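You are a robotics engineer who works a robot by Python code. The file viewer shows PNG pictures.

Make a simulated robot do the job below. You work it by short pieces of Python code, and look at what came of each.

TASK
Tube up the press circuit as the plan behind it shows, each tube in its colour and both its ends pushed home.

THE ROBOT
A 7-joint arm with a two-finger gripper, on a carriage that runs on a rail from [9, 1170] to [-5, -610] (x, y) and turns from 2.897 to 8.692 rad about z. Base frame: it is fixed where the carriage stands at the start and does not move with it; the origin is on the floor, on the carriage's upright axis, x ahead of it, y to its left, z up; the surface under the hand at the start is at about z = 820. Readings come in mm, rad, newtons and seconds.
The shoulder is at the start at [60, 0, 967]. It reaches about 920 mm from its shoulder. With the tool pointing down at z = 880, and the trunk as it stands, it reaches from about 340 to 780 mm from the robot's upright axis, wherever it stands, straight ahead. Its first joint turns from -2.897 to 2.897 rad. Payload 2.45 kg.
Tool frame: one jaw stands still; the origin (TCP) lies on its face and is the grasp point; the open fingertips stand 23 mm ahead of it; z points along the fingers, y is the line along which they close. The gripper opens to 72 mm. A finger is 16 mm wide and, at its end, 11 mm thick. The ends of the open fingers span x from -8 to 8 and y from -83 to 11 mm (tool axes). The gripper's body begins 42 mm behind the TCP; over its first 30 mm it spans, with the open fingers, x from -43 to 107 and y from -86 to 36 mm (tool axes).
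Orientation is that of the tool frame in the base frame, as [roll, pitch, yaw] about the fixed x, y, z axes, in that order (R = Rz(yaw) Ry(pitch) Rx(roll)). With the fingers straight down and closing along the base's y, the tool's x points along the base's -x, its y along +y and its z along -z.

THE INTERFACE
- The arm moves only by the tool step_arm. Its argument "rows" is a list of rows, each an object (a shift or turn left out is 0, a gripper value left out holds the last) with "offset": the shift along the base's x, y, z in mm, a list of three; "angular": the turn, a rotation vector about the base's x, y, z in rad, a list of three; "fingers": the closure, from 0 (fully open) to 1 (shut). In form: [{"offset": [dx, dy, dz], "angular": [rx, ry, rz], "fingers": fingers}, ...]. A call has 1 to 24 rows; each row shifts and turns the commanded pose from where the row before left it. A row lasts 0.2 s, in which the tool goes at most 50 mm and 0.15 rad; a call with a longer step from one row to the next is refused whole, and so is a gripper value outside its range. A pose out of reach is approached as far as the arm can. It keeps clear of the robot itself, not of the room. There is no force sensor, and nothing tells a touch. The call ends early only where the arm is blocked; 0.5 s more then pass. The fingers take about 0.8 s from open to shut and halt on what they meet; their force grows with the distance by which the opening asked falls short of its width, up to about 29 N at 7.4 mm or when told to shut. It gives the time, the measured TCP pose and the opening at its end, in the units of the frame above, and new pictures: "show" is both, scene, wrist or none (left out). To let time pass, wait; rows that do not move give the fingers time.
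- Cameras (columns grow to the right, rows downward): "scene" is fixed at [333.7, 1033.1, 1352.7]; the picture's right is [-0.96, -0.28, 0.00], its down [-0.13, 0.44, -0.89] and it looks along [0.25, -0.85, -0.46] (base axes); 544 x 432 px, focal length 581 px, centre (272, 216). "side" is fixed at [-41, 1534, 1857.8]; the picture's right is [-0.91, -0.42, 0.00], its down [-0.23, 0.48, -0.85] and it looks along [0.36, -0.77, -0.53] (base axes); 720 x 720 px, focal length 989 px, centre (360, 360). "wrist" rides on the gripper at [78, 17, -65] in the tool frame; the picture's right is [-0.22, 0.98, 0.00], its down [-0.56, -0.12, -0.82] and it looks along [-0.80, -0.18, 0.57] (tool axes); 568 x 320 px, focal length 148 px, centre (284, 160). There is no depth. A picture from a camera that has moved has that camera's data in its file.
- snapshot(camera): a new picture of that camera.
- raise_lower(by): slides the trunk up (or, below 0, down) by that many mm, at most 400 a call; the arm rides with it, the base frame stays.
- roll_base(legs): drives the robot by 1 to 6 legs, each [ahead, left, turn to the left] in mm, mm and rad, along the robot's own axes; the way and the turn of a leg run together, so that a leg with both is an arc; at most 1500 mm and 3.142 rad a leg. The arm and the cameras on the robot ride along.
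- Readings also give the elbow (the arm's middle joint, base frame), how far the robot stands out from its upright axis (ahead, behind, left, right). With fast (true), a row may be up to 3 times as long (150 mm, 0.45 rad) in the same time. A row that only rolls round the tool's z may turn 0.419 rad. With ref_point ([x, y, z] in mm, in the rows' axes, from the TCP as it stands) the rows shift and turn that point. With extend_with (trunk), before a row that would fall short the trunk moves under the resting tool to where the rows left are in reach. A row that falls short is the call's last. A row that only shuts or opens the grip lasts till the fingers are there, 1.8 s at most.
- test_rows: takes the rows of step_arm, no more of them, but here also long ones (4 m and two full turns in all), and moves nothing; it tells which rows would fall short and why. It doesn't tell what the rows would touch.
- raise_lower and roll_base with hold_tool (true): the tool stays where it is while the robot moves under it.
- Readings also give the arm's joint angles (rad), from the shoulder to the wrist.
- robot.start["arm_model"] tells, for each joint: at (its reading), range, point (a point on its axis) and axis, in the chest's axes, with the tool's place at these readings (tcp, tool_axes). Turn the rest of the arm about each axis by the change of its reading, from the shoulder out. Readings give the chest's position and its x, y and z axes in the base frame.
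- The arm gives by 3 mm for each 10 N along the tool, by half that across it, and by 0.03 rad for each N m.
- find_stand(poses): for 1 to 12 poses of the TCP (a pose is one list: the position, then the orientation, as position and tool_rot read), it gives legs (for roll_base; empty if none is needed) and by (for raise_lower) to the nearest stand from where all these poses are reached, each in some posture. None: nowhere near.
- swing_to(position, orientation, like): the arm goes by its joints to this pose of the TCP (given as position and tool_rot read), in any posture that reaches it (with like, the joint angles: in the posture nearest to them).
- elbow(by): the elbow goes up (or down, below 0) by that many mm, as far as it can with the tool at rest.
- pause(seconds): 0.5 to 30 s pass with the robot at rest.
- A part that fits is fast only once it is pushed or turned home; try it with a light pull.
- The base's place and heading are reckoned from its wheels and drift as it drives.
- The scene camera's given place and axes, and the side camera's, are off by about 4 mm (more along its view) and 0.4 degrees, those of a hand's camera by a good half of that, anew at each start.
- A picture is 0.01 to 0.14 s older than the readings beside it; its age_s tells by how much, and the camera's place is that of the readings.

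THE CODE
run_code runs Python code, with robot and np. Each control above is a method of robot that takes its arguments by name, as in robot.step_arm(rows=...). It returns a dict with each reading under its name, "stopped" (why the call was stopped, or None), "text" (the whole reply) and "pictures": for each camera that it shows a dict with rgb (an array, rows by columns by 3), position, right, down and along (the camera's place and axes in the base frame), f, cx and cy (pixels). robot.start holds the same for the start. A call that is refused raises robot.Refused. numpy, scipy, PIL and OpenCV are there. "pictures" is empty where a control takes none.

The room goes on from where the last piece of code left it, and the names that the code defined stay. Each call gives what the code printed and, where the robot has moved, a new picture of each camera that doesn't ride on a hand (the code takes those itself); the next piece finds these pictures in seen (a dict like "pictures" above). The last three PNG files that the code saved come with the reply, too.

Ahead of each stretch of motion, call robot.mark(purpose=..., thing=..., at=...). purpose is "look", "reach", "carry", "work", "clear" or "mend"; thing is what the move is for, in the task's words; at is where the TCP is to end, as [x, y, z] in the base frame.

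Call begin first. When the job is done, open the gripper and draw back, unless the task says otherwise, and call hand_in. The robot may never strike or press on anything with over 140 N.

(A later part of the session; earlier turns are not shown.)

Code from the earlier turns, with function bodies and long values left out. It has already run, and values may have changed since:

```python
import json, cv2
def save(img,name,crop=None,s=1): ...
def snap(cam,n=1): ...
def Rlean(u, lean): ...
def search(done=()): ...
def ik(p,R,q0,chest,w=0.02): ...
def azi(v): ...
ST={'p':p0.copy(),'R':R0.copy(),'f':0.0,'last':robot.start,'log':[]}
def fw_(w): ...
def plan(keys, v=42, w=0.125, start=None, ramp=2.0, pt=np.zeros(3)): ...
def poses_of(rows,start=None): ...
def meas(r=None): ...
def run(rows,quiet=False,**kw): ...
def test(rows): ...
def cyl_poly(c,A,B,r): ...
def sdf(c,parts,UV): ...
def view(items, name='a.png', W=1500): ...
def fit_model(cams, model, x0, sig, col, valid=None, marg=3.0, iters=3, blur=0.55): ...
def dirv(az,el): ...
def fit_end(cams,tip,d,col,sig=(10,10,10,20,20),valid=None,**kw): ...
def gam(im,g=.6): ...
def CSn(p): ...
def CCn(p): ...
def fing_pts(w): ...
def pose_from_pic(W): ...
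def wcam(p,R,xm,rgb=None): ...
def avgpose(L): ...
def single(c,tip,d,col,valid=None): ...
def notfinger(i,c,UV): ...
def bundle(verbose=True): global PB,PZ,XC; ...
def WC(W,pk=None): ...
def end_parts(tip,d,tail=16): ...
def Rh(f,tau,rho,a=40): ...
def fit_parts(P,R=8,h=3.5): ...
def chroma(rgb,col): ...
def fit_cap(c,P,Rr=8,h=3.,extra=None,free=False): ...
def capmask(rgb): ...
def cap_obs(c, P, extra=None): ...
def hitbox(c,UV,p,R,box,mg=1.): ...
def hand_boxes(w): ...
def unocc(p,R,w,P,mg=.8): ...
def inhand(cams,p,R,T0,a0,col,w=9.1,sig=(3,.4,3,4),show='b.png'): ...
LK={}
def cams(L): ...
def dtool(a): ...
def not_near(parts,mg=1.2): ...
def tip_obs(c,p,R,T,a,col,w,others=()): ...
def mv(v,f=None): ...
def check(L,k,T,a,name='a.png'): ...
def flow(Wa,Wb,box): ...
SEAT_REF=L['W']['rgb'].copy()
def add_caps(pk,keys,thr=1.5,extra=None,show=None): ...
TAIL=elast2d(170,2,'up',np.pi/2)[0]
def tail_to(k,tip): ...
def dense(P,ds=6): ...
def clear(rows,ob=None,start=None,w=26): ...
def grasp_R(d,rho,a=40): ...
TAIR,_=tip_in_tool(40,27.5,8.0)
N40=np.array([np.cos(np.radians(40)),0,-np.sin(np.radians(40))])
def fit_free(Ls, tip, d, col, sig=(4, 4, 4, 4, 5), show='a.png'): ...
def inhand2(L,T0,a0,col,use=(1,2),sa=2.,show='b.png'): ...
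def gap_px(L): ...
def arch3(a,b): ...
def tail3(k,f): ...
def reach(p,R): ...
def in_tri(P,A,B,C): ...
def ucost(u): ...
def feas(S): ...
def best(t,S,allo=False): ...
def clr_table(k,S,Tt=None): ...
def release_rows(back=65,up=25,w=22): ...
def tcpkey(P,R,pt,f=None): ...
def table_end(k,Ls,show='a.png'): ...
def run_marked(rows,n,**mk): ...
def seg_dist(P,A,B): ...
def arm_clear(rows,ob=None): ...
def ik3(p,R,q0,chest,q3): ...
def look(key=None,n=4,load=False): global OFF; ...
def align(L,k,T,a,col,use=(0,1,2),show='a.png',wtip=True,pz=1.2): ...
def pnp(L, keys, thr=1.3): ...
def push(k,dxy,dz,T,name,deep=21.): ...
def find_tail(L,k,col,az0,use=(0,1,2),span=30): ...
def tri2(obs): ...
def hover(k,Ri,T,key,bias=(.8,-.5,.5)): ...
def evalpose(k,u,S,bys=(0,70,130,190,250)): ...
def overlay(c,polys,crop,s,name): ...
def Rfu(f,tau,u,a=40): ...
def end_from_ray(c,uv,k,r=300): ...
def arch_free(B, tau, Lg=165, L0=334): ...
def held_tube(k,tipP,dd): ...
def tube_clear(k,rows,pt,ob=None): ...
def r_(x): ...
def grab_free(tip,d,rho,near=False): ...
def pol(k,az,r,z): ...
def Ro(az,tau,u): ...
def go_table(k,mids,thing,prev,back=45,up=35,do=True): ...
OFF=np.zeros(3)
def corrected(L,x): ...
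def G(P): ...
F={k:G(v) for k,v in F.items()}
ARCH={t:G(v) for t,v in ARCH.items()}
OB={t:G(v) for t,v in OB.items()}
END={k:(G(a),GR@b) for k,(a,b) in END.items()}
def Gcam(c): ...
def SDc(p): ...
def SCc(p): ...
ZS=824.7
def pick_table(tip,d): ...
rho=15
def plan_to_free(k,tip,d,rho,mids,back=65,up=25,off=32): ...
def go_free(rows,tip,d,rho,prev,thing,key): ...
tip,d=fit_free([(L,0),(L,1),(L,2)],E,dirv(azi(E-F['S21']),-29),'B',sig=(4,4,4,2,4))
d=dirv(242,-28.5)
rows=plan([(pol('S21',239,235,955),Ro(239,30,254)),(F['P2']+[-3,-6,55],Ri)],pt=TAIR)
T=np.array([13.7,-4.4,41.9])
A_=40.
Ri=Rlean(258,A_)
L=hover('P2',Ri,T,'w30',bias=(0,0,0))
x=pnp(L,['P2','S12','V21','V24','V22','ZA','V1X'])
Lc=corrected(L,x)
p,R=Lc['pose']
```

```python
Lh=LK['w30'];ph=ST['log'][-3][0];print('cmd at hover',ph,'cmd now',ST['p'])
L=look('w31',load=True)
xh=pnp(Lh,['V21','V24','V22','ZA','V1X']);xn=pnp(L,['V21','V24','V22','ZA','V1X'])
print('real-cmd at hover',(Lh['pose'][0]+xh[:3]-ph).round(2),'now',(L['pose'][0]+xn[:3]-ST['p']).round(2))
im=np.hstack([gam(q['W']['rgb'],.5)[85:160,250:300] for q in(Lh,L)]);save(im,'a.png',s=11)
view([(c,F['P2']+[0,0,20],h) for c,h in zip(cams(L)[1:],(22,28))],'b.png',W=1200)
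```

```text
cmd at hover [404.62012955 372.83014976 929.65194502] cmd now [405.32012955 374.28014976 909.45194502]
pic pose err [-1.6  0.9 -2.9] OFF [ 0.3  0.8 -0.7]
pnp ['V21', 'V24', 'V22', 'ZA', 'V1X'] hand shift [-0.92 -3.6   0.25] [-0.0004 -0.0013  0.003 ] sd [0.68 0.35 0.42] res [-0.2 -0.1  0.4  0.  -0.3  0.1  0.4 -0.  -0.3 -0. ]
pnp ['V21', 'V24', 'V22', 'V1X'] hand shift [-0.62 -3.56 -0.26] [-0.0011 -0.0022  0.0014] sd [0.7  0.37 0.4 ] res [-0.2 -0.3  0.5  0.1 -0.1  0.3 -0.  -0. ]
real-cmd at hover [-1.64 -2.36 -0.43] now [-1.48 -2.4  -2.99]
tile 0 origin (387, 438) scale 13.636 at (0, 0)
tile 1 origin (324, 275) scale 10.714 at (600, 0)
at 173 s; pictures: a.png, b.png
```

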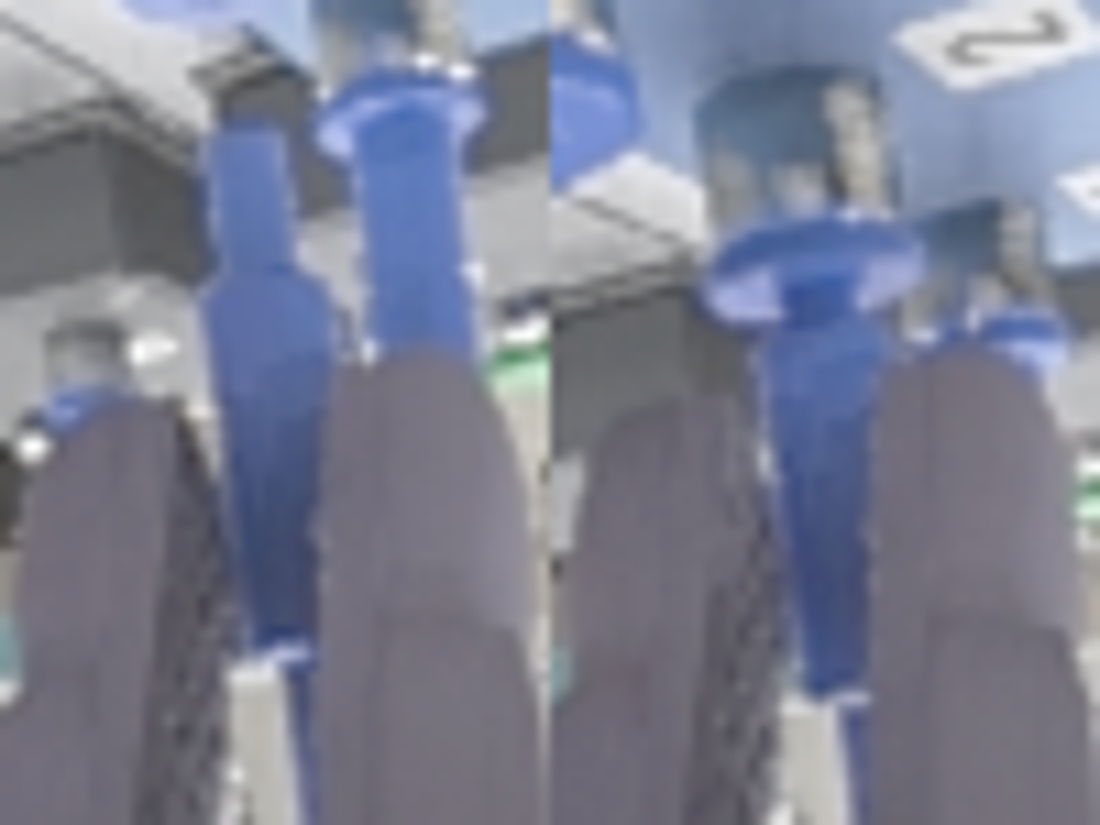

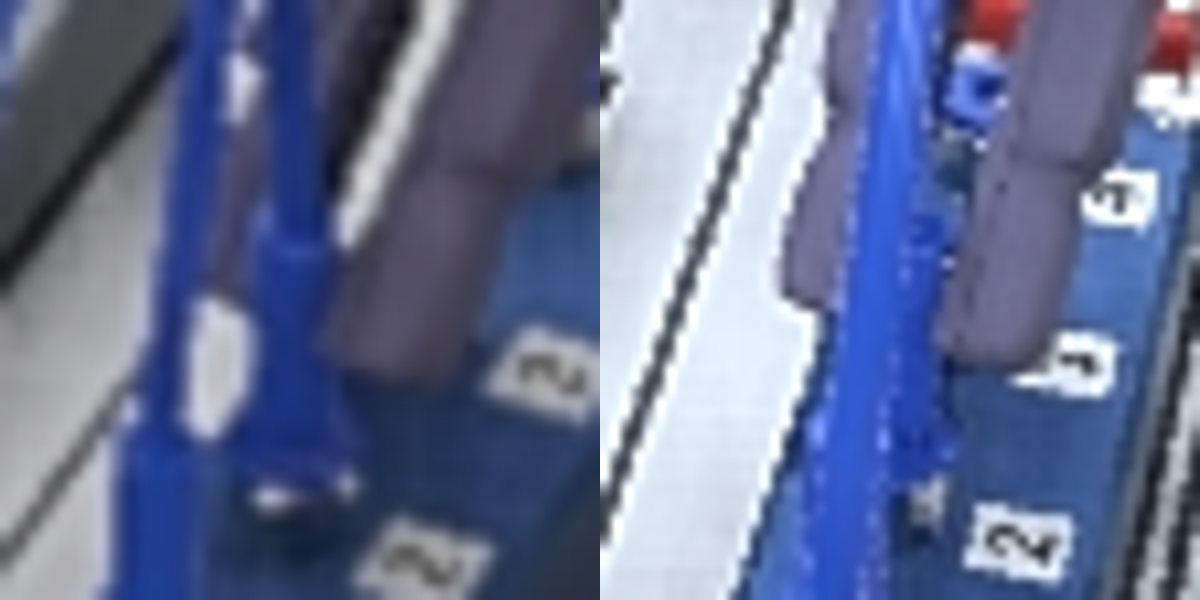

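```python
R=ST['R'];sh=R@(-N40*4.8)+[0,0,4.0]
robot.mark(purpose='mend',thing='blue tube at P.2: grip anew',at=list(map(float,ST['p']+sh-[0,0,2.5])))
run([mv([0,0,-2.5]),mv([0,0,0],fw_(15)),mv(R@[0,2,0]+sh*.3),mv(sh*.7),mv(R@[0,-1.8,0]),mv([0,0,0],1)])
L=look('w32',load=True)
im=np.hstack([gam(q['W']['rgb'],.5)[85:160,250:300] for q in(LK['w31'],L)]);save(im,'a.png',s=11)
```

```text
t 174.8 pos [406.6 379.8 910.2] err [ 0.5  0.8 -0.8] [0.006 0.001 0.002] w 9.5 q [ 0.55  1.    0.92  2.45  0.29 -0.29 -1.49] stop None
pic pose err [-1.4  0.9  0.7] OFF [ 0.3  0.8 -0.7]
at 175 s; pictures: scene, side, a.png
```

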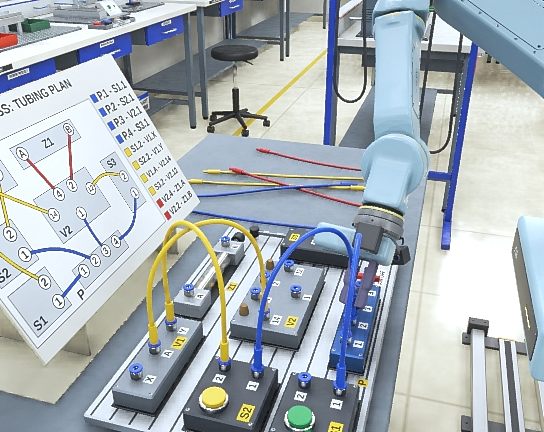

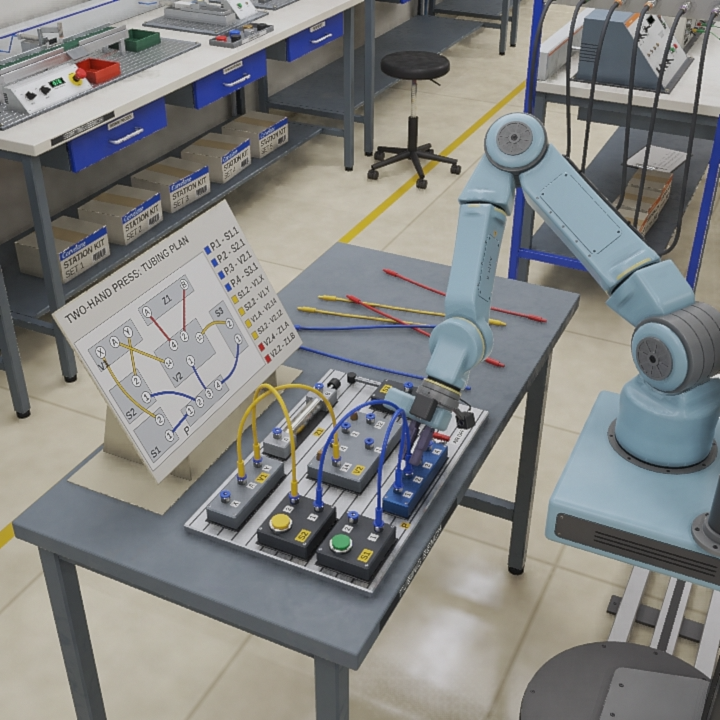

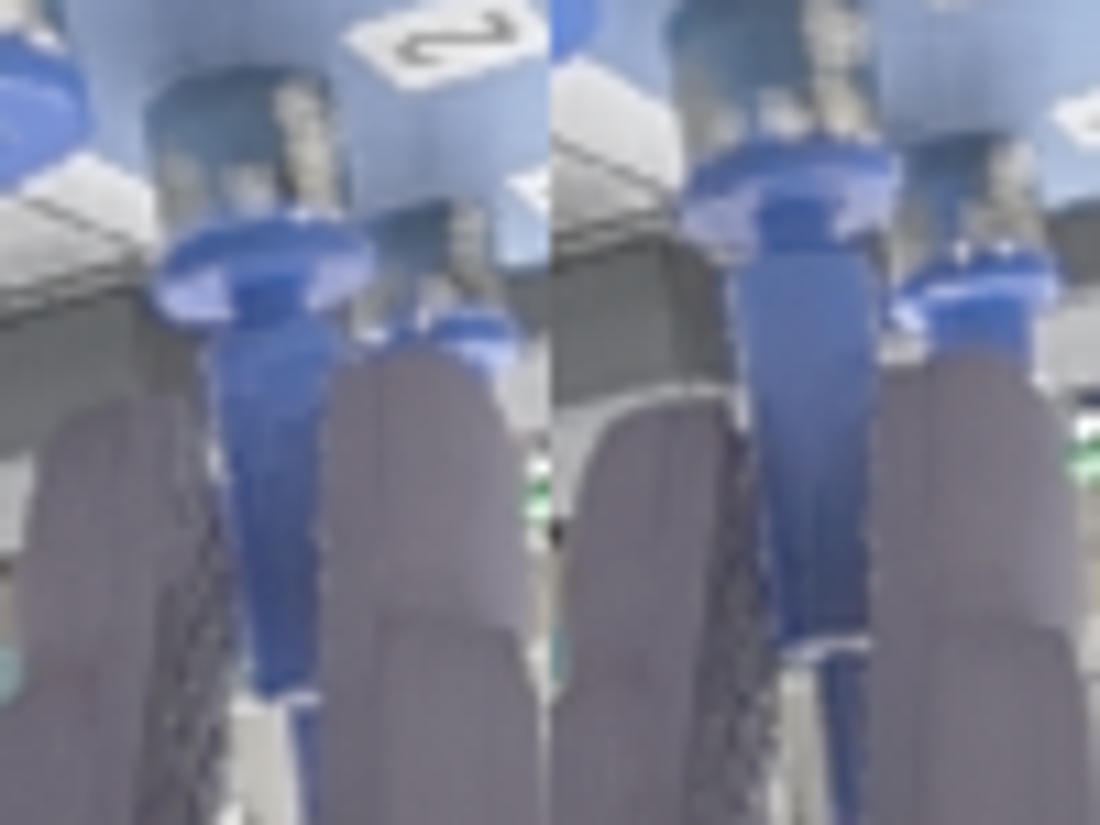

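```python
def track(Wa,Wb,box,dv0=0):
    x0,y0,x1,y1=box;a=cv2.cvtColor(Wa['rgb'],cv2.COLOR_RGB2GRAY).astype(np.float32);b=cv2.cvtColor(Wb['rgb'],cv2.COLOR_RGB2GRAY).astype(np.float32)
    t=a[y0:y1,x0:x1].copy();ys,xs=max(0,y0-25),x0-6;res=cv2.matchTemplate(b[ys:y1+25,xs:x1+6],t,cv2.TM_CCOEFF_NORMED);_,_,_,(i,j)=cv2.minMaxLoc(res)
    M=np.array([[1,0,xs+i],[0,1,ys+j]],np.float32);cc,M=cv2.findTransformECC(t,b,M,cv2.MOTION_TRANSLATION,(3,100,1e-5),None,3)
    return (M[:,2]-[x0,y0]).round(2),round(cc,3)
Wref=L['W'];zc=0;BOX=(259,80,284,100);z0=ST['p'][2]
robot.mark(purpose='mend',thing='blue tube at P.2: lift it clear',at=list(map(float,ST['p']+[0,0,12])))
for dz in(2,2,2,3,3):
    r=run([mv([0,0,dz])],quiet=True);zc+=dz;W=snap('wrist',2);f_,cc=track(Wref,W,BOX)
    print('cmd',zc,'real by picture',round(-f_[1]/1.43,2),cc,'by reading',round((meas()[0][2]+pose_from_pic(W)[0][2])/2-z0-OFF[2],1),'t',r['time_s'])
L=look('w33');save(gam(L['W']['rgb'],.5)[70:160,245:305],'a.png',s=9)
```

```text
cmd 2 real by picture -0.02 0.979 by reading -0.1 t 175.2
cmd 4 real by picture 0.13 0.975 by reading 0.6 t 175.6
cmd 6 real by picture 6.1 0.949 by reading 6.6 t 176.2
cmd 9 real by picture 8.32 0.928 by reading 9.5 t 177.0
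cmd 12 real by picture 11.1 0.888 by reading 11.5 t 177.5
pic pose err [-1.5  1.6 -1.3] OFF [ 0.1  0.9 -0.8]
at 178 s; pictures: scene, side, a.png
```

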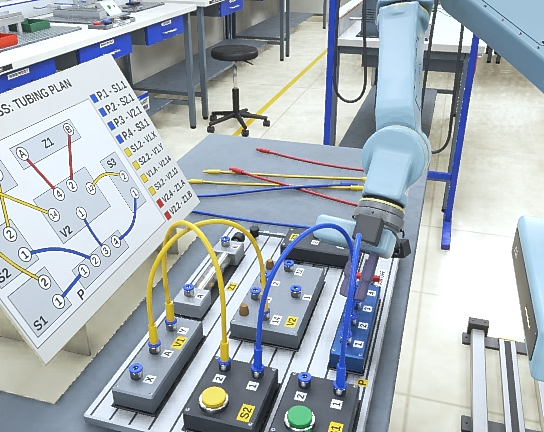

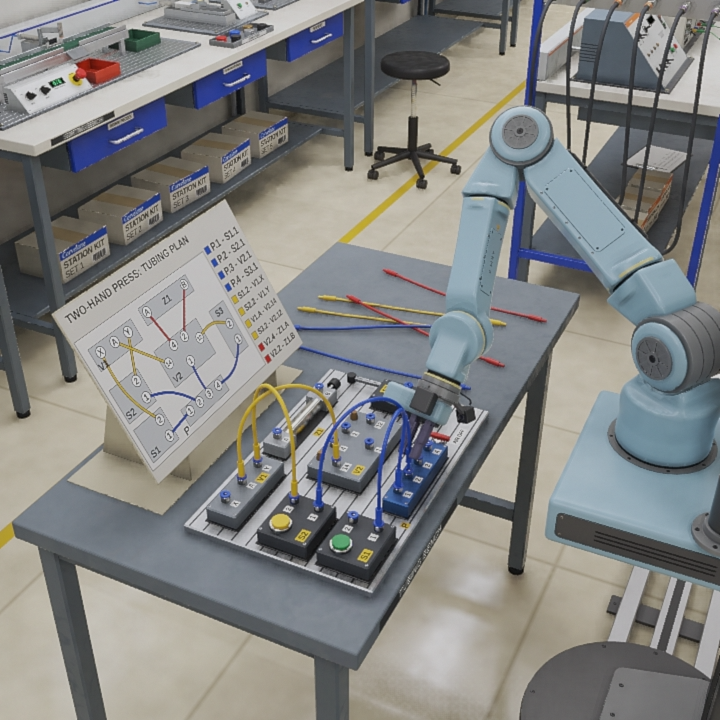

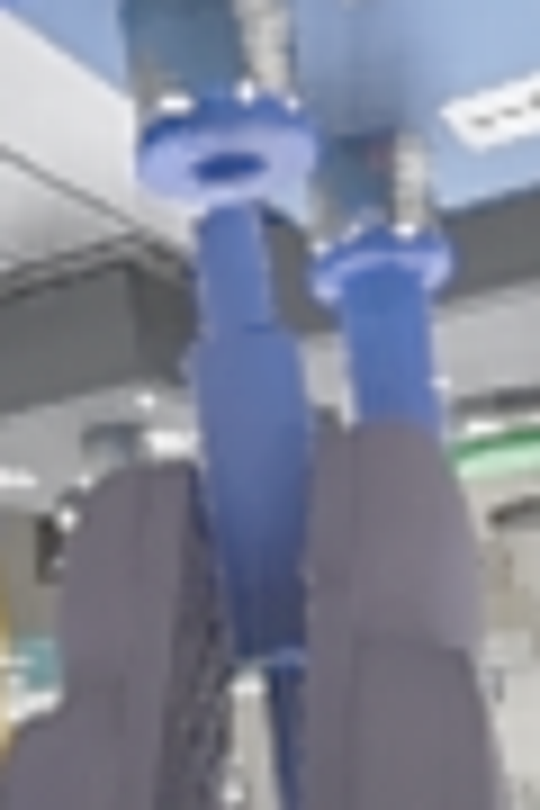

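```python
robot.mark(purpose='work',thing='push blue tube into P.2 home',at=list(map(float,ST['p']-[0,0,15.3])))
LOG=[]
for dz in(6,2.5,2.5,2.5,2.5,2.5,2.5,2.5,2):
    r=robot.step_arm(rows=[mv([0,0,-dz])]);ST['last']=r;ST['p']=ST['p']-[0,0,dz];zc-=dz;W=snap('wrist',2);f_,cc=track(Wref,W,BOX);s_,c2=track(Wref,W,(270,136,279,150))
    real=-f_[1]/1.43;LOG.append(W)
    print('cmd depth',round(7.3-zc,1),'real depth',round(7.3-real,2),'give',round(real-zc,1),cc,'slip px',s_,c2,r['stopped'])
    if r['stopped']:break
save(np.hstack([gam(w['rgb'],.5)[80:155,255:292] for w in LOG[2:]]),'a.png',s=5.5)
```

```text
cmd depth 1.3 real depth 1.09 give 0.2 0.942 slip px [ 0.21 -0.55] 0.95 None
cmd depth 3.8 real depth 2.31 give 1.5 0.942 slip px [ 0.28 -0.68] 0.951 None
cmd depth 6.3 real depth 3.88 give 2.4 0.942 slip px [ 0.14 -0.64] 0.948 None
cmd depth 8.8 real depth 4.78 give 4.0 0.959 slip px [ 0.23 -1.09] 0.931 None
cmd depth 11.3 real depth 6.01 give 5.3 0.942 slip px [ 0.24 -0.86] 0.937 None
cmd depth 13.8 real depth 9.15 give 4.6 0.941 slip px [ 0.2  -1.04] 0.927 None
cmd depth 16.3 real depth 9.81 give 6.5 0.928 slip px [ 0.17 -0.79] 0.94 None
cmd depth 18.8 real depth 9.87 give 8.9 0.933 slip px [ 0.17 -0.74] 0.946 None
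cmd depth 20.8 real depth 9.83 give 11.0 0.922 slip px [ 0.17 -0.75] 0.949 None
at 182 s; pictures: scene, side, a.png
```

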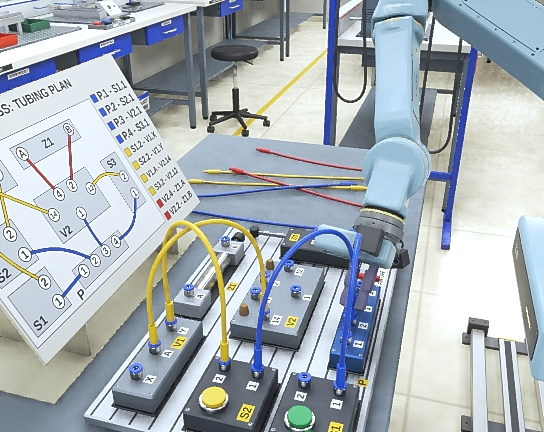

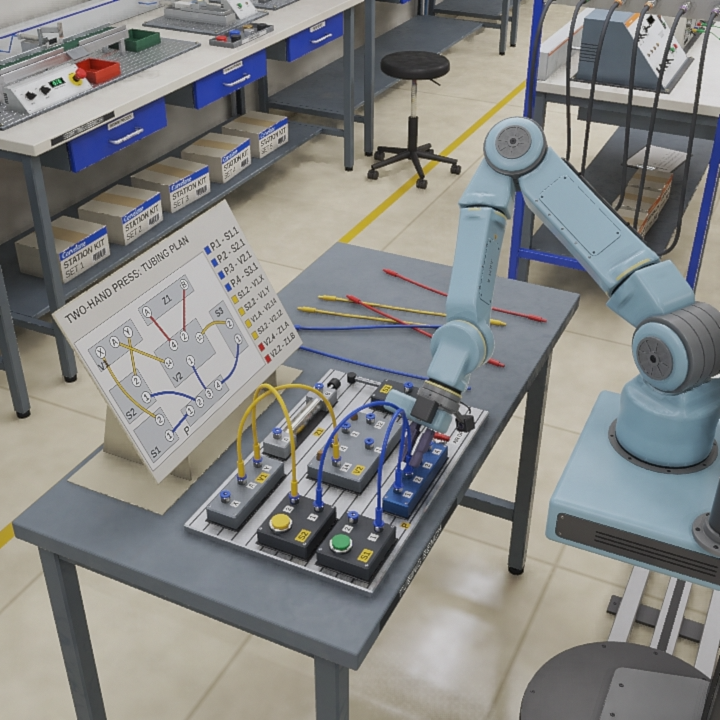

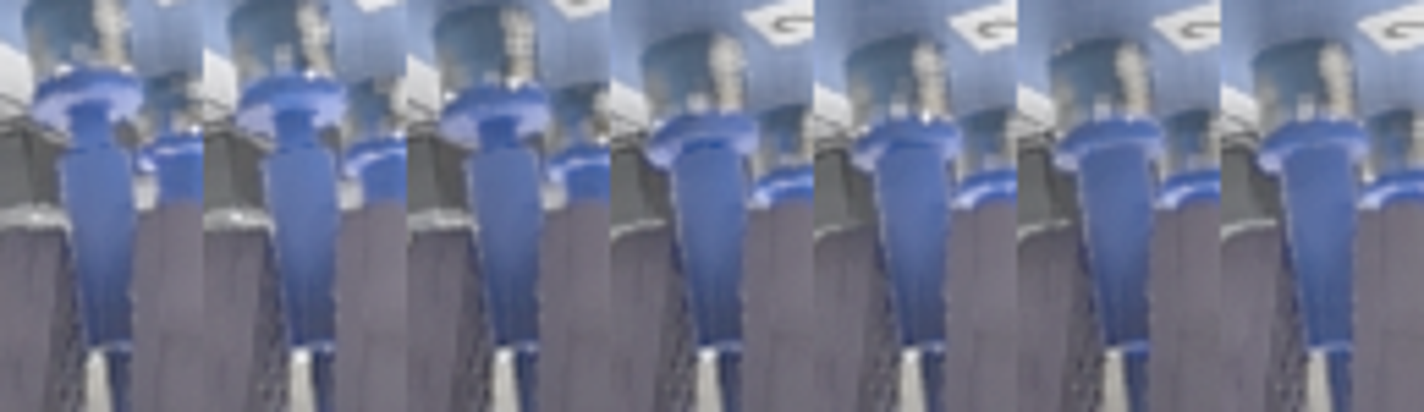

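```python
Wseat=LOG[-1];zn=ST['p'][2]+11.0
run([mv([0,0,5.5]),mv([0,0,5.5])],quiet=True);LOG2=[];tn=0
for dz in(3,1.5,1,1):
    r=run([mv([0,0,dz])],quiet=True);tn+=dz;W=snap('wrist',2);LOG2.append(W);f_,cc=track(Wseat,W,(259,84,284,104));s_,c2=track(Wseat,W,(270,136,279,150))
    print('pull',tn,'hand rose',round(-f_[1]/1.43,2),cc,'slip px',s_,c2,'reading',round((meas()[0][2]+pose_from_pic(W)[0][2])/2-zn-OFF[2],1))
    if -f_[1]/1.43>.8:break
save(np.hstack([gam(w['rgb'],.5)[80:155,255:292] for w in [Wseat]+LOG2]),'a.png',s=7)
```

```text
pull 3 hand rose -0.04 0.958 slip px [0.08 1.04] 0.971 reading -0.1
pull 4.5 hand rose 1.65 0.928 slip px [0.06 1.49] 0.961 reading 1.7
at 183 s; pictures: scene, side, a.png
```

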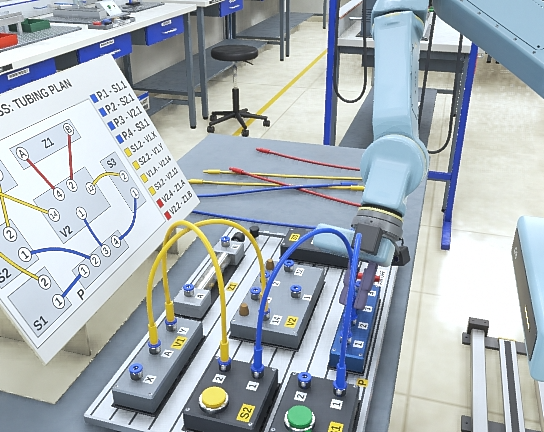

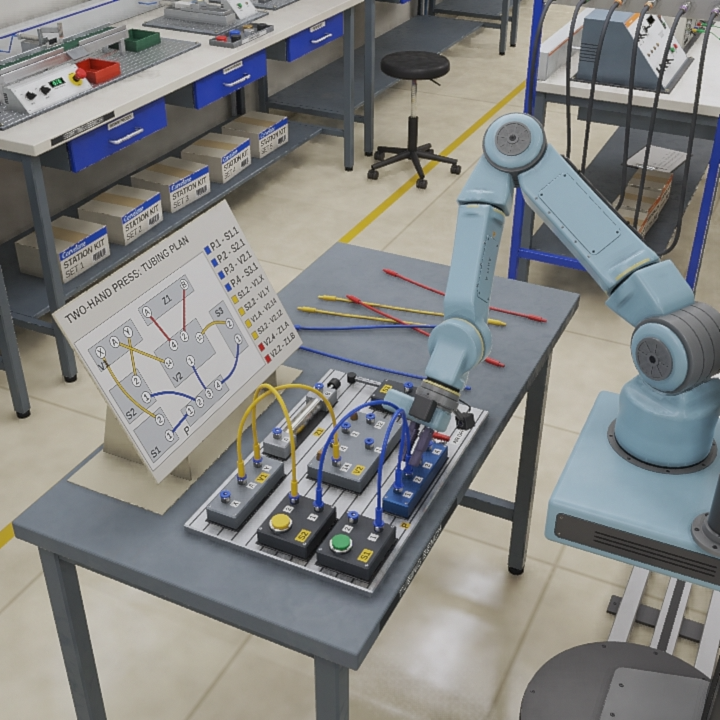

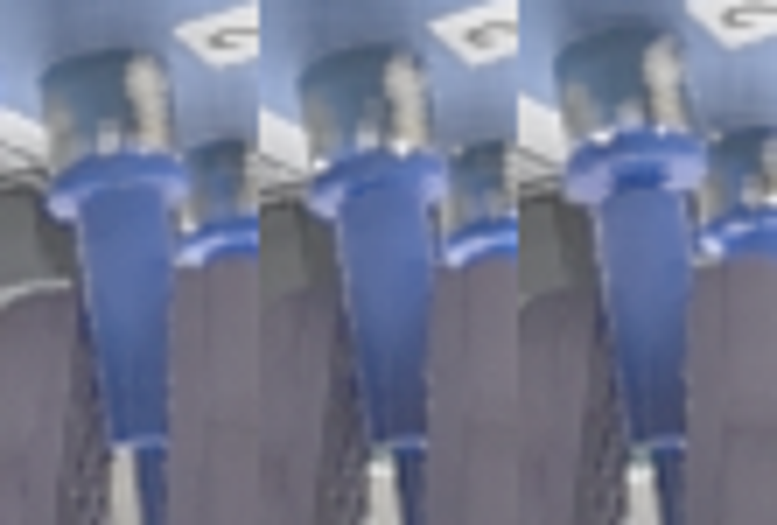

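```python
import inspect
print(ST['p'],zn)
W0=snap('wrist',3)
robot.mark(purpose='mend',thing='push blue tube home in P.2',at=[float(ST['p'][0]),float(ST['p'][1]),float(zn)])
dz=ST['p'][2]-(zn-8.5)
r=robot.step_arm(rows=[mv([0,0,-dz/4])]*4);ST['last']=r;ST['p']=ST['p']-[0,0,dz];print(r['stopped'],r['position'])
Wa=snap('wrist',3)
run([mv([0,0,4.25]),mv([0,0,4.25]),mv([0,0,2.5])])
Wb=snap('wrist',3)
im=np.hstack([gam(x)[85:155,250:300] for x in(SEAT_REF,W0['rgb'],Wa['rgb'],Wb['rgb'])]);save(im,'b.png',s=7)
print('collar 0->a',flow(W0,Wa,(258,88,286,108)),'a->b',flow(Wa,Wb,(258,88,286,108)),'sleeve',flow(Wa,Wb,(270,135,284,152)))
L=look('P2end',load=True)
view([(c,F['P2']+[0,0,8],h) for c,h in zip(cams(L),(30,20,26))],'a.png')
```

```text
[406.12247615 379.01684058 912.95194502] 908.4519450198568
None [403.6, 380.5, 906.6]
t 185.0 pos [406.3 380.  907. ] err [ 0.2  1.  -4. ] [-0.002  0.006  0.001] w 9.2 q [ 0.53  1.    0.91  2.44  0.27 -0.29 -1.47] stop None
collar 0->a (array([0.43, 1.83]), 0.885) a->b (array([-0.22,  0.28]), 0.943) sleeve (array([0.1 , 1.44]), 0.966)
pic pose err [-0.6  3.  -3.2] OFF [ 0.1  0.9 -0.8]
tile 0 origin (241, 87) scale 8.333 at (0, 0)
tile 1 origin (388, 446) scale 12.5 at (500, 0)
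tile 2 origin (326, 285) scale 9.615 at (1000, 0)
at 185 s; pictures: scene, side, b.png, a.png
```

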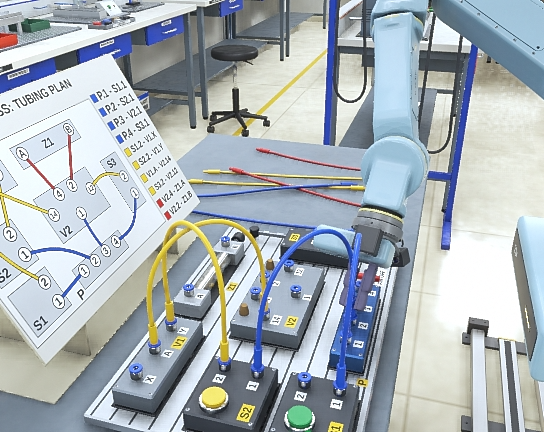

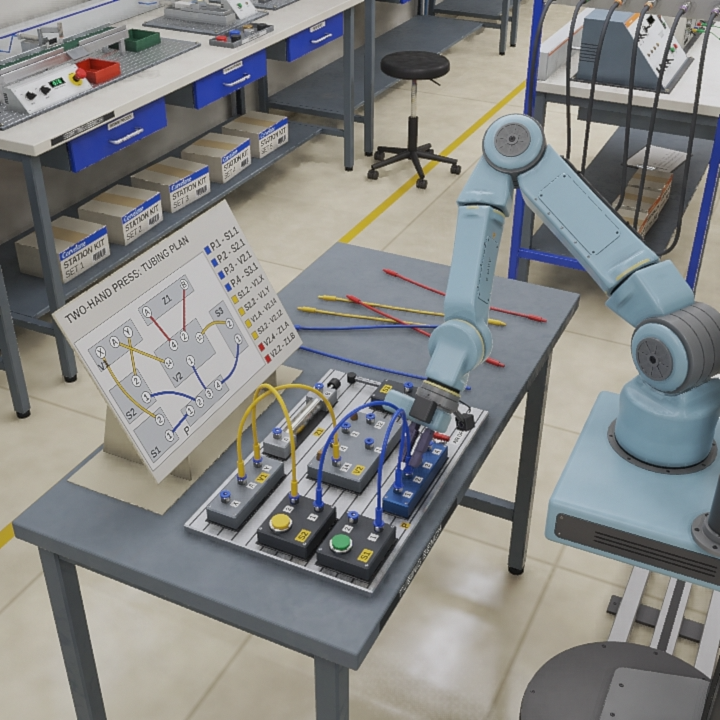

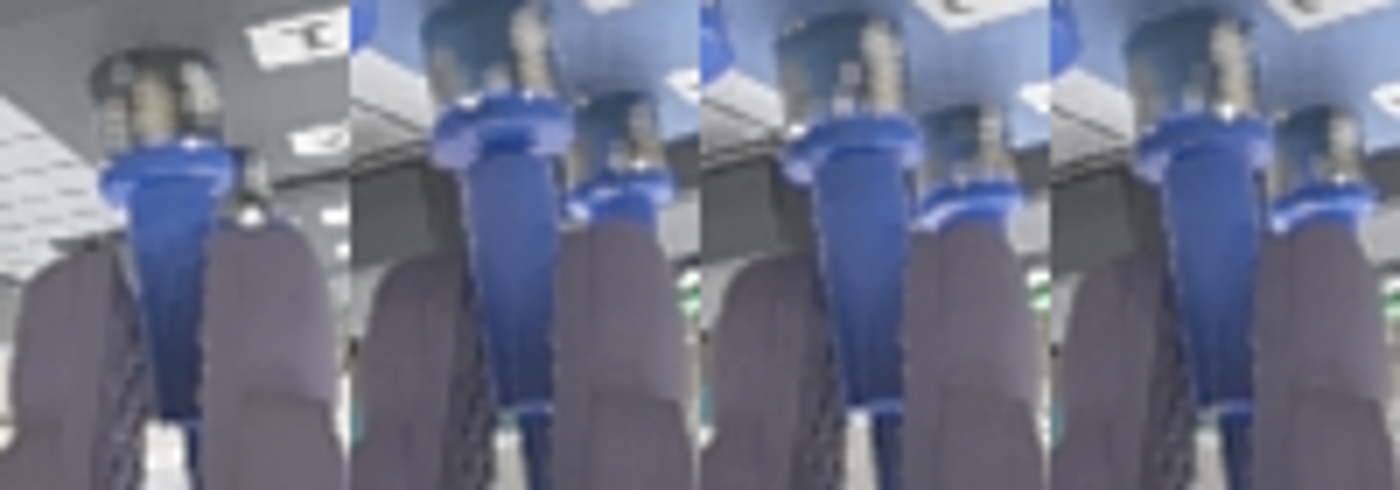

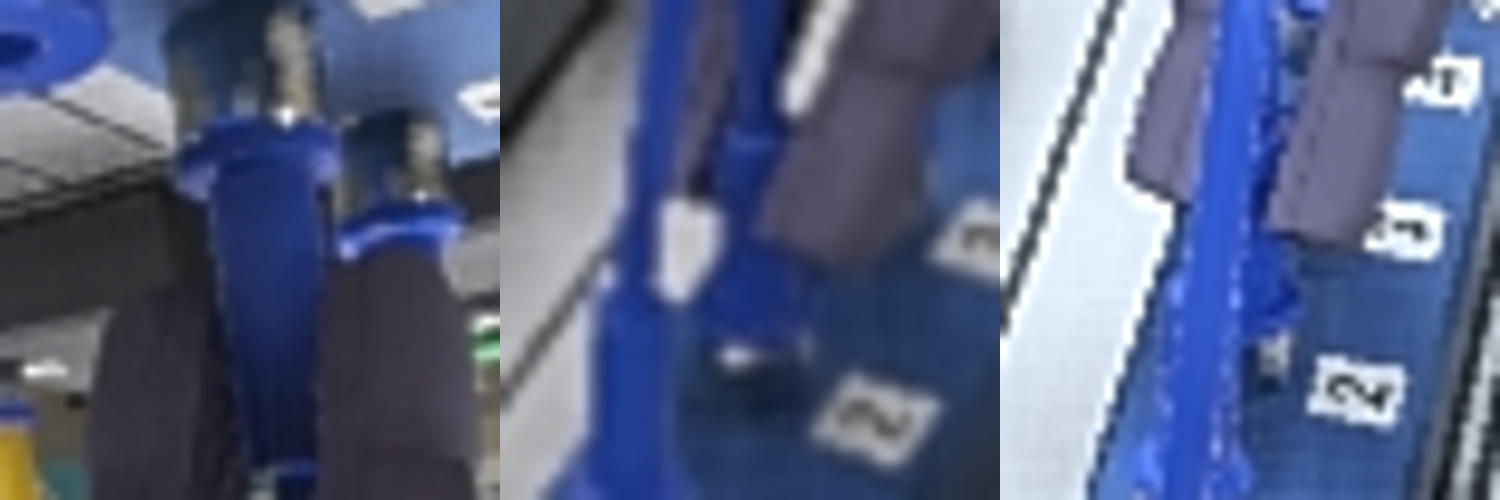

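```python
OB[2]=dense(ARCH[2])
PULL=2.5
def release_rows(back=65,up=25,w=22):
    R=ST['R'];rows=[mv([0,0,-PULL]),mv([0,0,0],fw_(w)),mv(R@[0,3.5,0])];st=poses_of(rows)[-1]
    return rows,(st[0],st[1],fw_(w)),[(st[0]+R@[0,0,-30],R),(st[0]+R@[0,0,-back]+[0,0,up],R)]
S=[1,2,6,7]
for t in (9,3,10,8,4,5):print(best(t,S,True))
L=LK['P2end'];cs=cams(L)
overlay(cs[1],[OB[k] for k in (1,2,6,7)]+[END[k][0][None] for k in ('R1n','R2n','Y2n','Y3n','B3n','B4n')],(190,240,570,560),3.5,'a.png')
mids=[(np.array([410,200,1020.]),Rlean(230,15)),(np.array([410,-80,980.]),Rlean(188,-35))]
go_table('R1n',mids,'red tube','blue tube at P.2',do=False)
```

```text
[(1.51, 9, 'V24', 240, 300, -60, 'ZA', 255), (1.81, 9, 'ZA', 210, 270, -30, 'V24', 225)]
[(0.71, 3, 'P3', 255, 330, -75, 'V21', 255), (1.89, 3, 'V21', 195, 255, -15, 'P3', 240)]
[(0.32, 10, 'V22', 240, 300, -60, 'ZB', 240), (0.62, 10, 'ZB', 255, 165, 60, 'V22', 225)]
[(0.77, 8, 'S32', 210, 120, 75, 'V212', 195), (0.16, 8, 'V212', 210, 270, -60, 'S32', 210)]
[(0.16, 4, 'P4', 225, 285, -60, 'S31', 225), (2.19, 4, 'S31', 180, 30, 45, 'P4', 195)]
[(9.73, 5, 'S12', 105, 30, 75, 'V1X', 120), (7.55, 5, 'V1X', 105, 165, -30, 'S12', 90)]
22 rows; clearance {1: (38, 0), 7: (86, 0), 6: (172, 0), 2: (6, 0), 'board': 257, 'zmin': 850}
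forearm clearance {1: (119, 2), 7: (175, 0), 6: (254, 0), 2: (103, 0)} q end [ 1.07  1.39  0.8   1.07 -2.04  2.41 -1.1 ] elbow [ 280. -140. 1138.]
test: every row is in reach
at 185 s; pictures: scene, side, a.png
```

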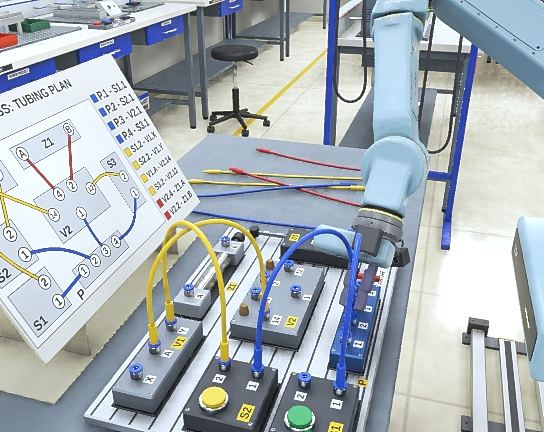

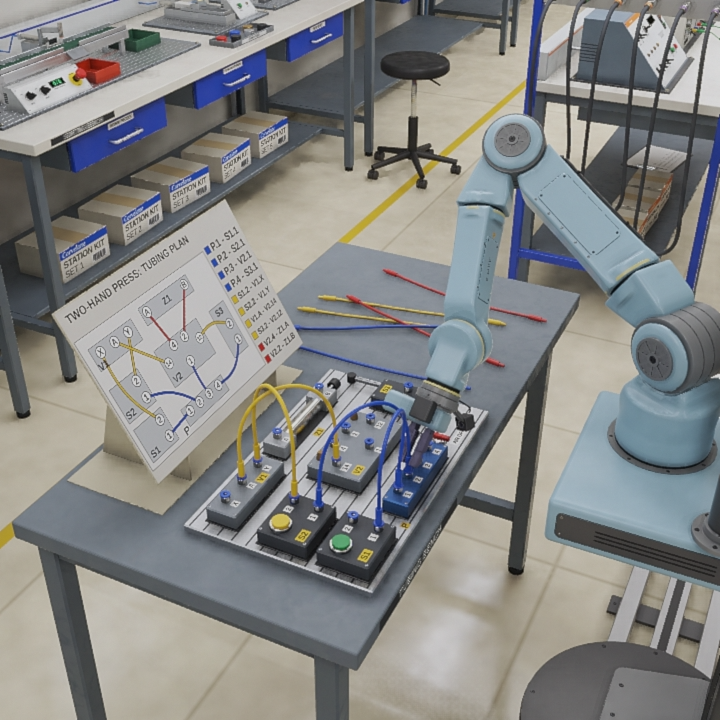

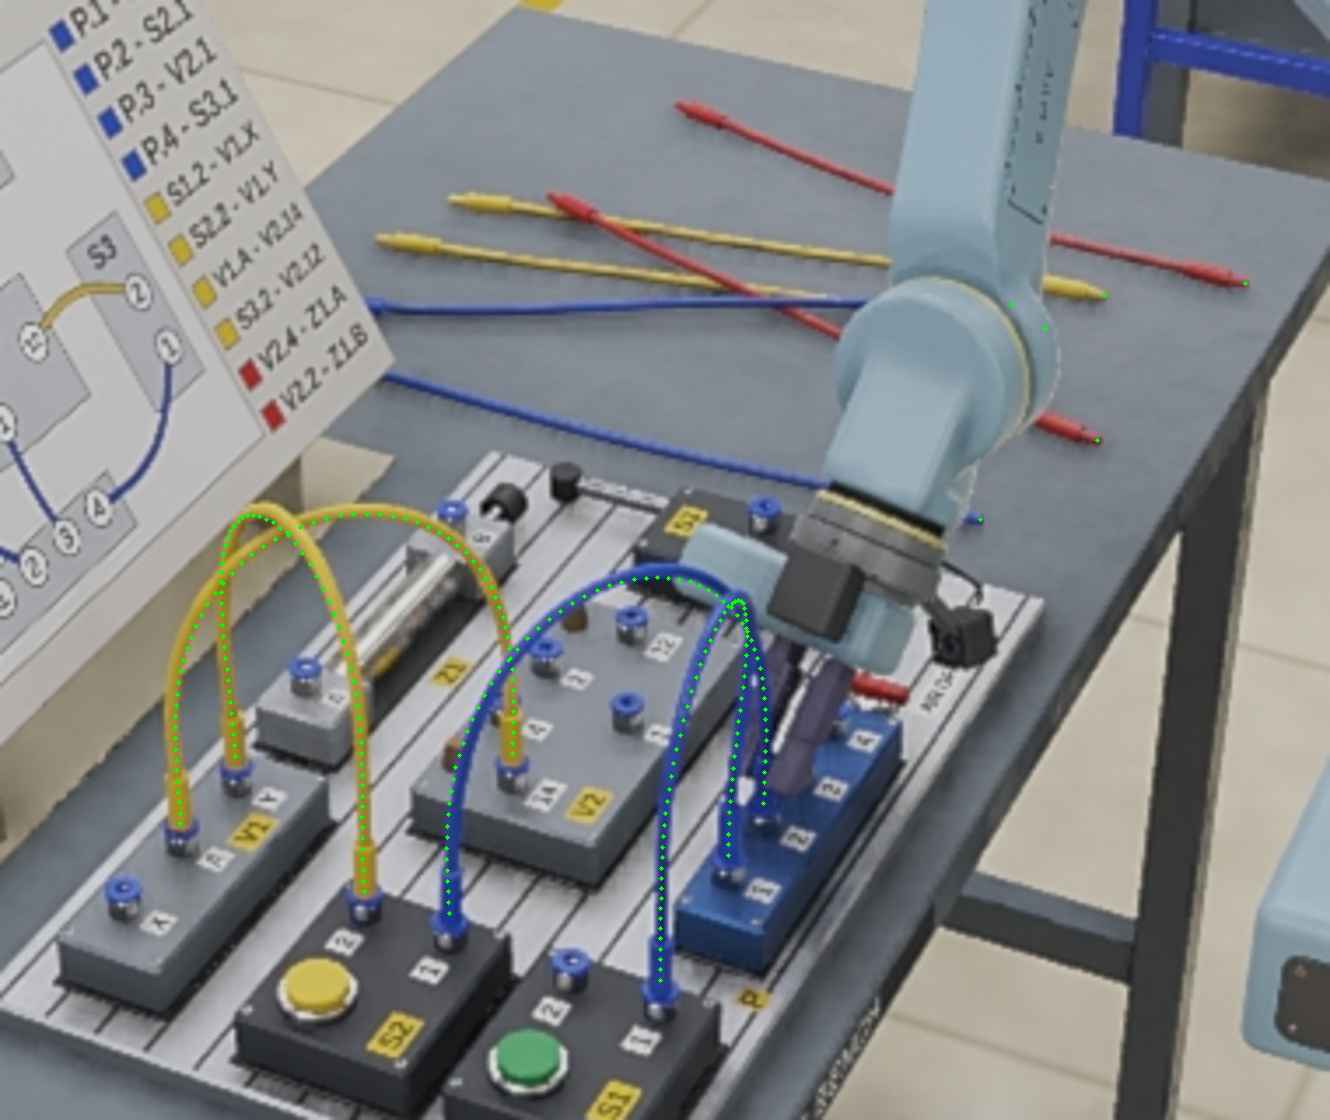

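```python
go_table('R1n',mids,'red tube','blue tube at P.2')
L=look('R1pre')
tip,d=table_end('R1n',[(L,0),(L,2),(L,1)])
print(tip,azi(d))
cs=cams(L);view([(cs[1],F[k]+[0,0,10],22) for k in('P1','P2','S21')]+[(cs[2],F[k]+[0,0,10],26) for k in('P1','P2','S21')],'b.png')
```

```text
22 rows; clearance {1: (38, 0), 7: (86, 0), 6: (172, 0), 2: (6, 0), 'board': 257, 'zmin': 850}
forearm clearance {1: (119, 2), 7: (175, 0), 6: (254, 0), 2: (103, 0)} q end [ 1.07  1.39  0.8   1.07 -2.04  2.41 -1.1 ] elbow [ 280. -140. 1138.]
test: every row is in reach
t 192.3 pos [ 414.5 -236.2  869.6] err [ 1.3 -1.3 -1.8] [ 0.002 -0.003 -0.   ] w 24.1 q [ 0.59  1.29 -0.34  1.06 -0.79  1.81 -1.23] stop None
pic pose err [-0.2 -1.7 -2.8] OFF [ 0.2  0.7 -1. ]
end [ 369.3 -242.5  826.4  176.4    0.5] sd [0.13 0.11 0.24 0.33 0.48] rms 0.44
tile 0 origin (243, 91) scale 7.576 at (0, 0)
tile 1 origin (386, 155) scale 12.5 at (500, 0)
tile 2 origin (518, 299) scale 12.5 at (1000, 0)
[ 369.31425958 -242.48627409  826.44960547] 176.39670585861185
tile 0 origin (376, 458) scale 11.364 at (0, 0)
tile 1 origin (386, 443) scale 11.364 at (500, 0)
tile 2 origin (296, 476) scale 11.364 at (1000, 0)
tile 3 origin (321, 301) scale 9.615 at (0, 500)
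tile 4 origin (326, 283) scale 9.615 at (500, 500)
tile 5 origin (231, 334) scale 9.615 at (1000, 500)
at 192 s; pictures: scene, side, a.png, b.png
```

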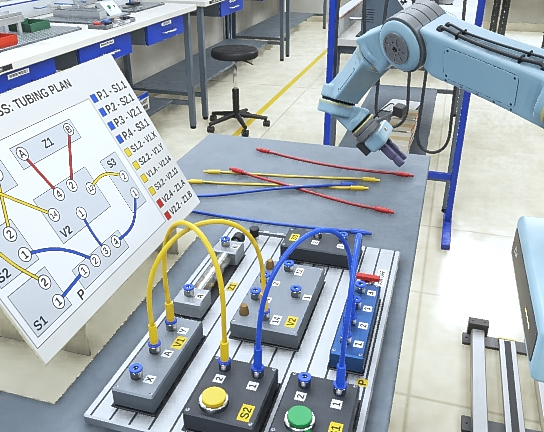

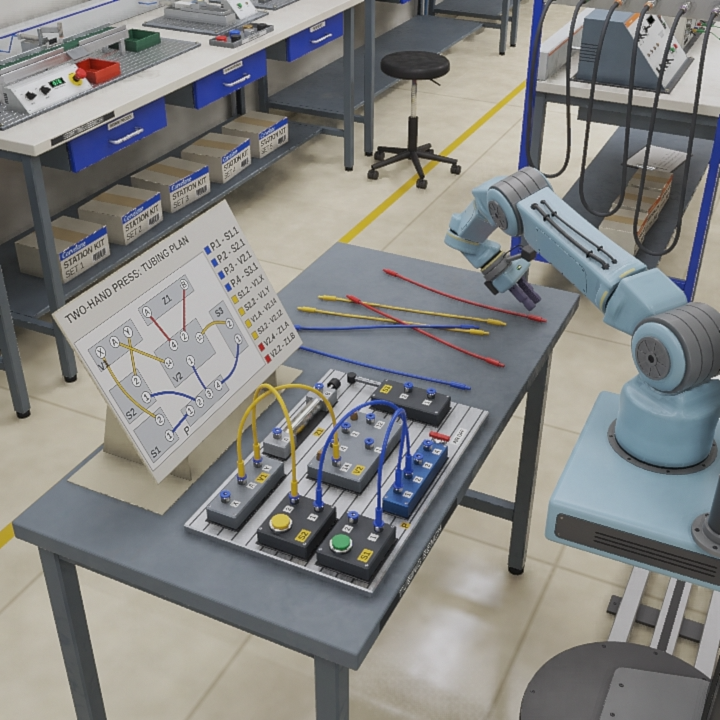

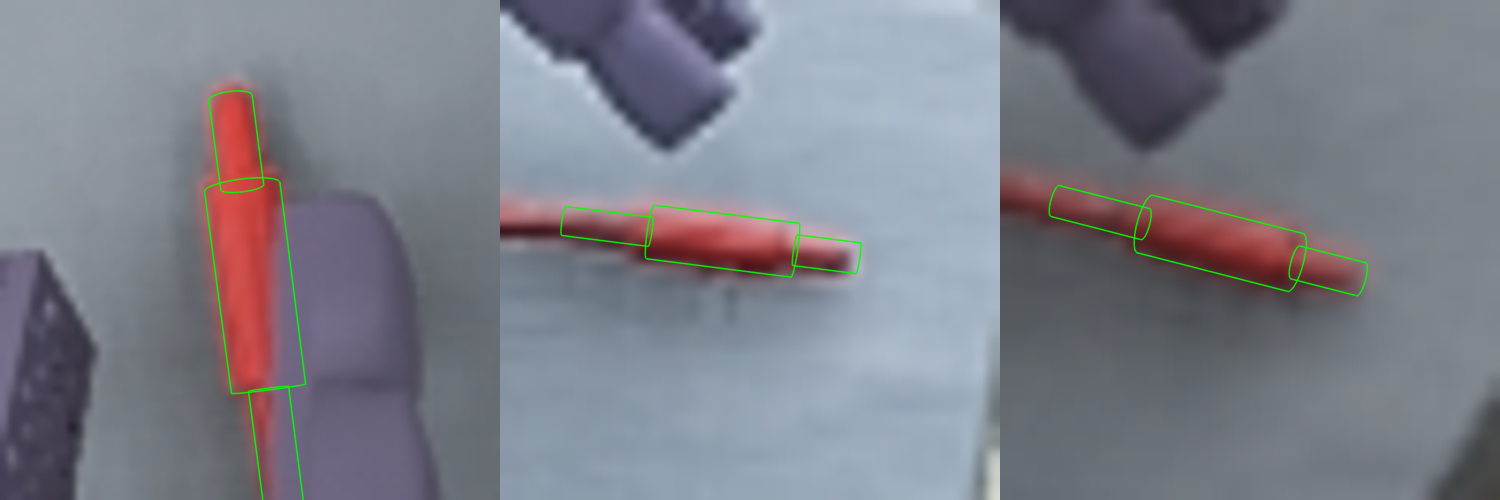

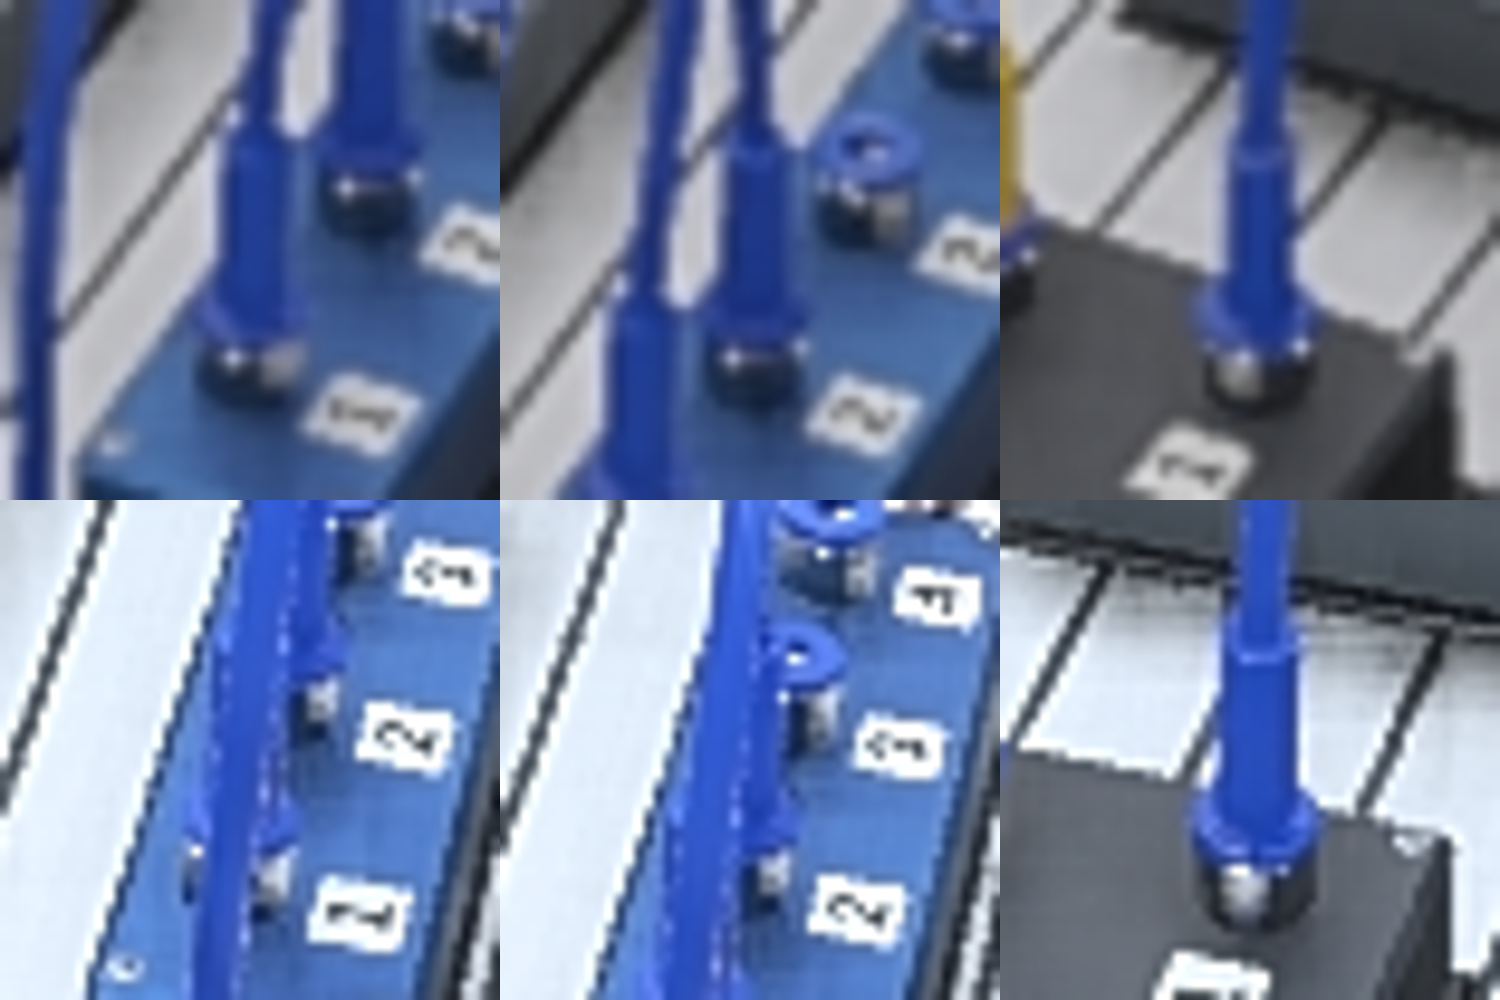

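```python
L=LK['R1pre'];print(L['pose'][0]-ST['p'])
tip,d=fit_free([(L,0)],np.r_[tip[:2],ZS],d,'R',sig=(4,4,.3,5,1.0));print(tip,azi(d))
clr_table('V24',[1,2,6,7]);clr_table('ZA',[1,2,6,7])
for u in (225,240,255,270):evalpose('V24',u,[1,2,6,7],bys=(200,))
for u in (225,240,255,270,285):evalpose('ZA',u,[1,2,6,7],bys=(200,))
print(TAIL.round(0))
```

```text
[ 0.38166293 -0.41527549 -1.67377439]
end [ 368.5 -242.8  824.7  176.3   -0.4] sd [0.16 0.11 0.3  0.42 1.47] rms 0.27
tile 0 origin (243, 91) scale 10.606 at (0, 0)
[ 368.52039032 -242.78351116  824.65207741] 176.32205581188802
V24 {0: 15, 210: 25, 225: 28, 240: 29, 255: 31, 270: 34, 285: 39, 300: 41, 315: 39, 330: 32, 345: 27}
ZA {210: 29, 225: 49, 240: 57, 255: 40, 270: 24, 285: 13, 300: 8}
V24  u225 hand  28 |  93 93 93 q4 2.2 q7 -0.4
V24  u240 hand  29 |  99 99 99 q4 2.1 q7 0.0
V24  u255 hand  31 |  99 99 99 q4 2.0 q7 -2.6
V24  u270 hand  34 |  99 99 99 q4 1.9 q7 -2.3
ZA   u225 hand  49 |  87 87 87 q4 1.8 q7 -0.3
ZA   u240 hand  62 |  99 99 99 q4 1.8 q7 -2.2
ZA   u255 hand  66 |  99 99 99 q4 1.6 q7 -2.0
ZA   u270 hand  70 |  99 99 99 q4 1.5 q7 -2.1
ZA   u285 hand  69 |  99 99 99 q4 1.3 q7 -2.2
[[  0.   0.]
 [  0.  42.]
 [  3.  62.]
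 [ 10.  81.]
 [ 22.  97.]
 [ 38. 111.]
 [ 56. 121.]
 [ 75. 127.]
 [ 95. 130.]
 [116. 131.]
 [136. 129.]
 [156. 125.]
 [176. 120.]
 [195. 114.]
 [214. 107.]
 [233.  99.]
 [252.  91.]
 [270.  82.]
 [308.  64.]]
at 192 s; pictures: a.png
```

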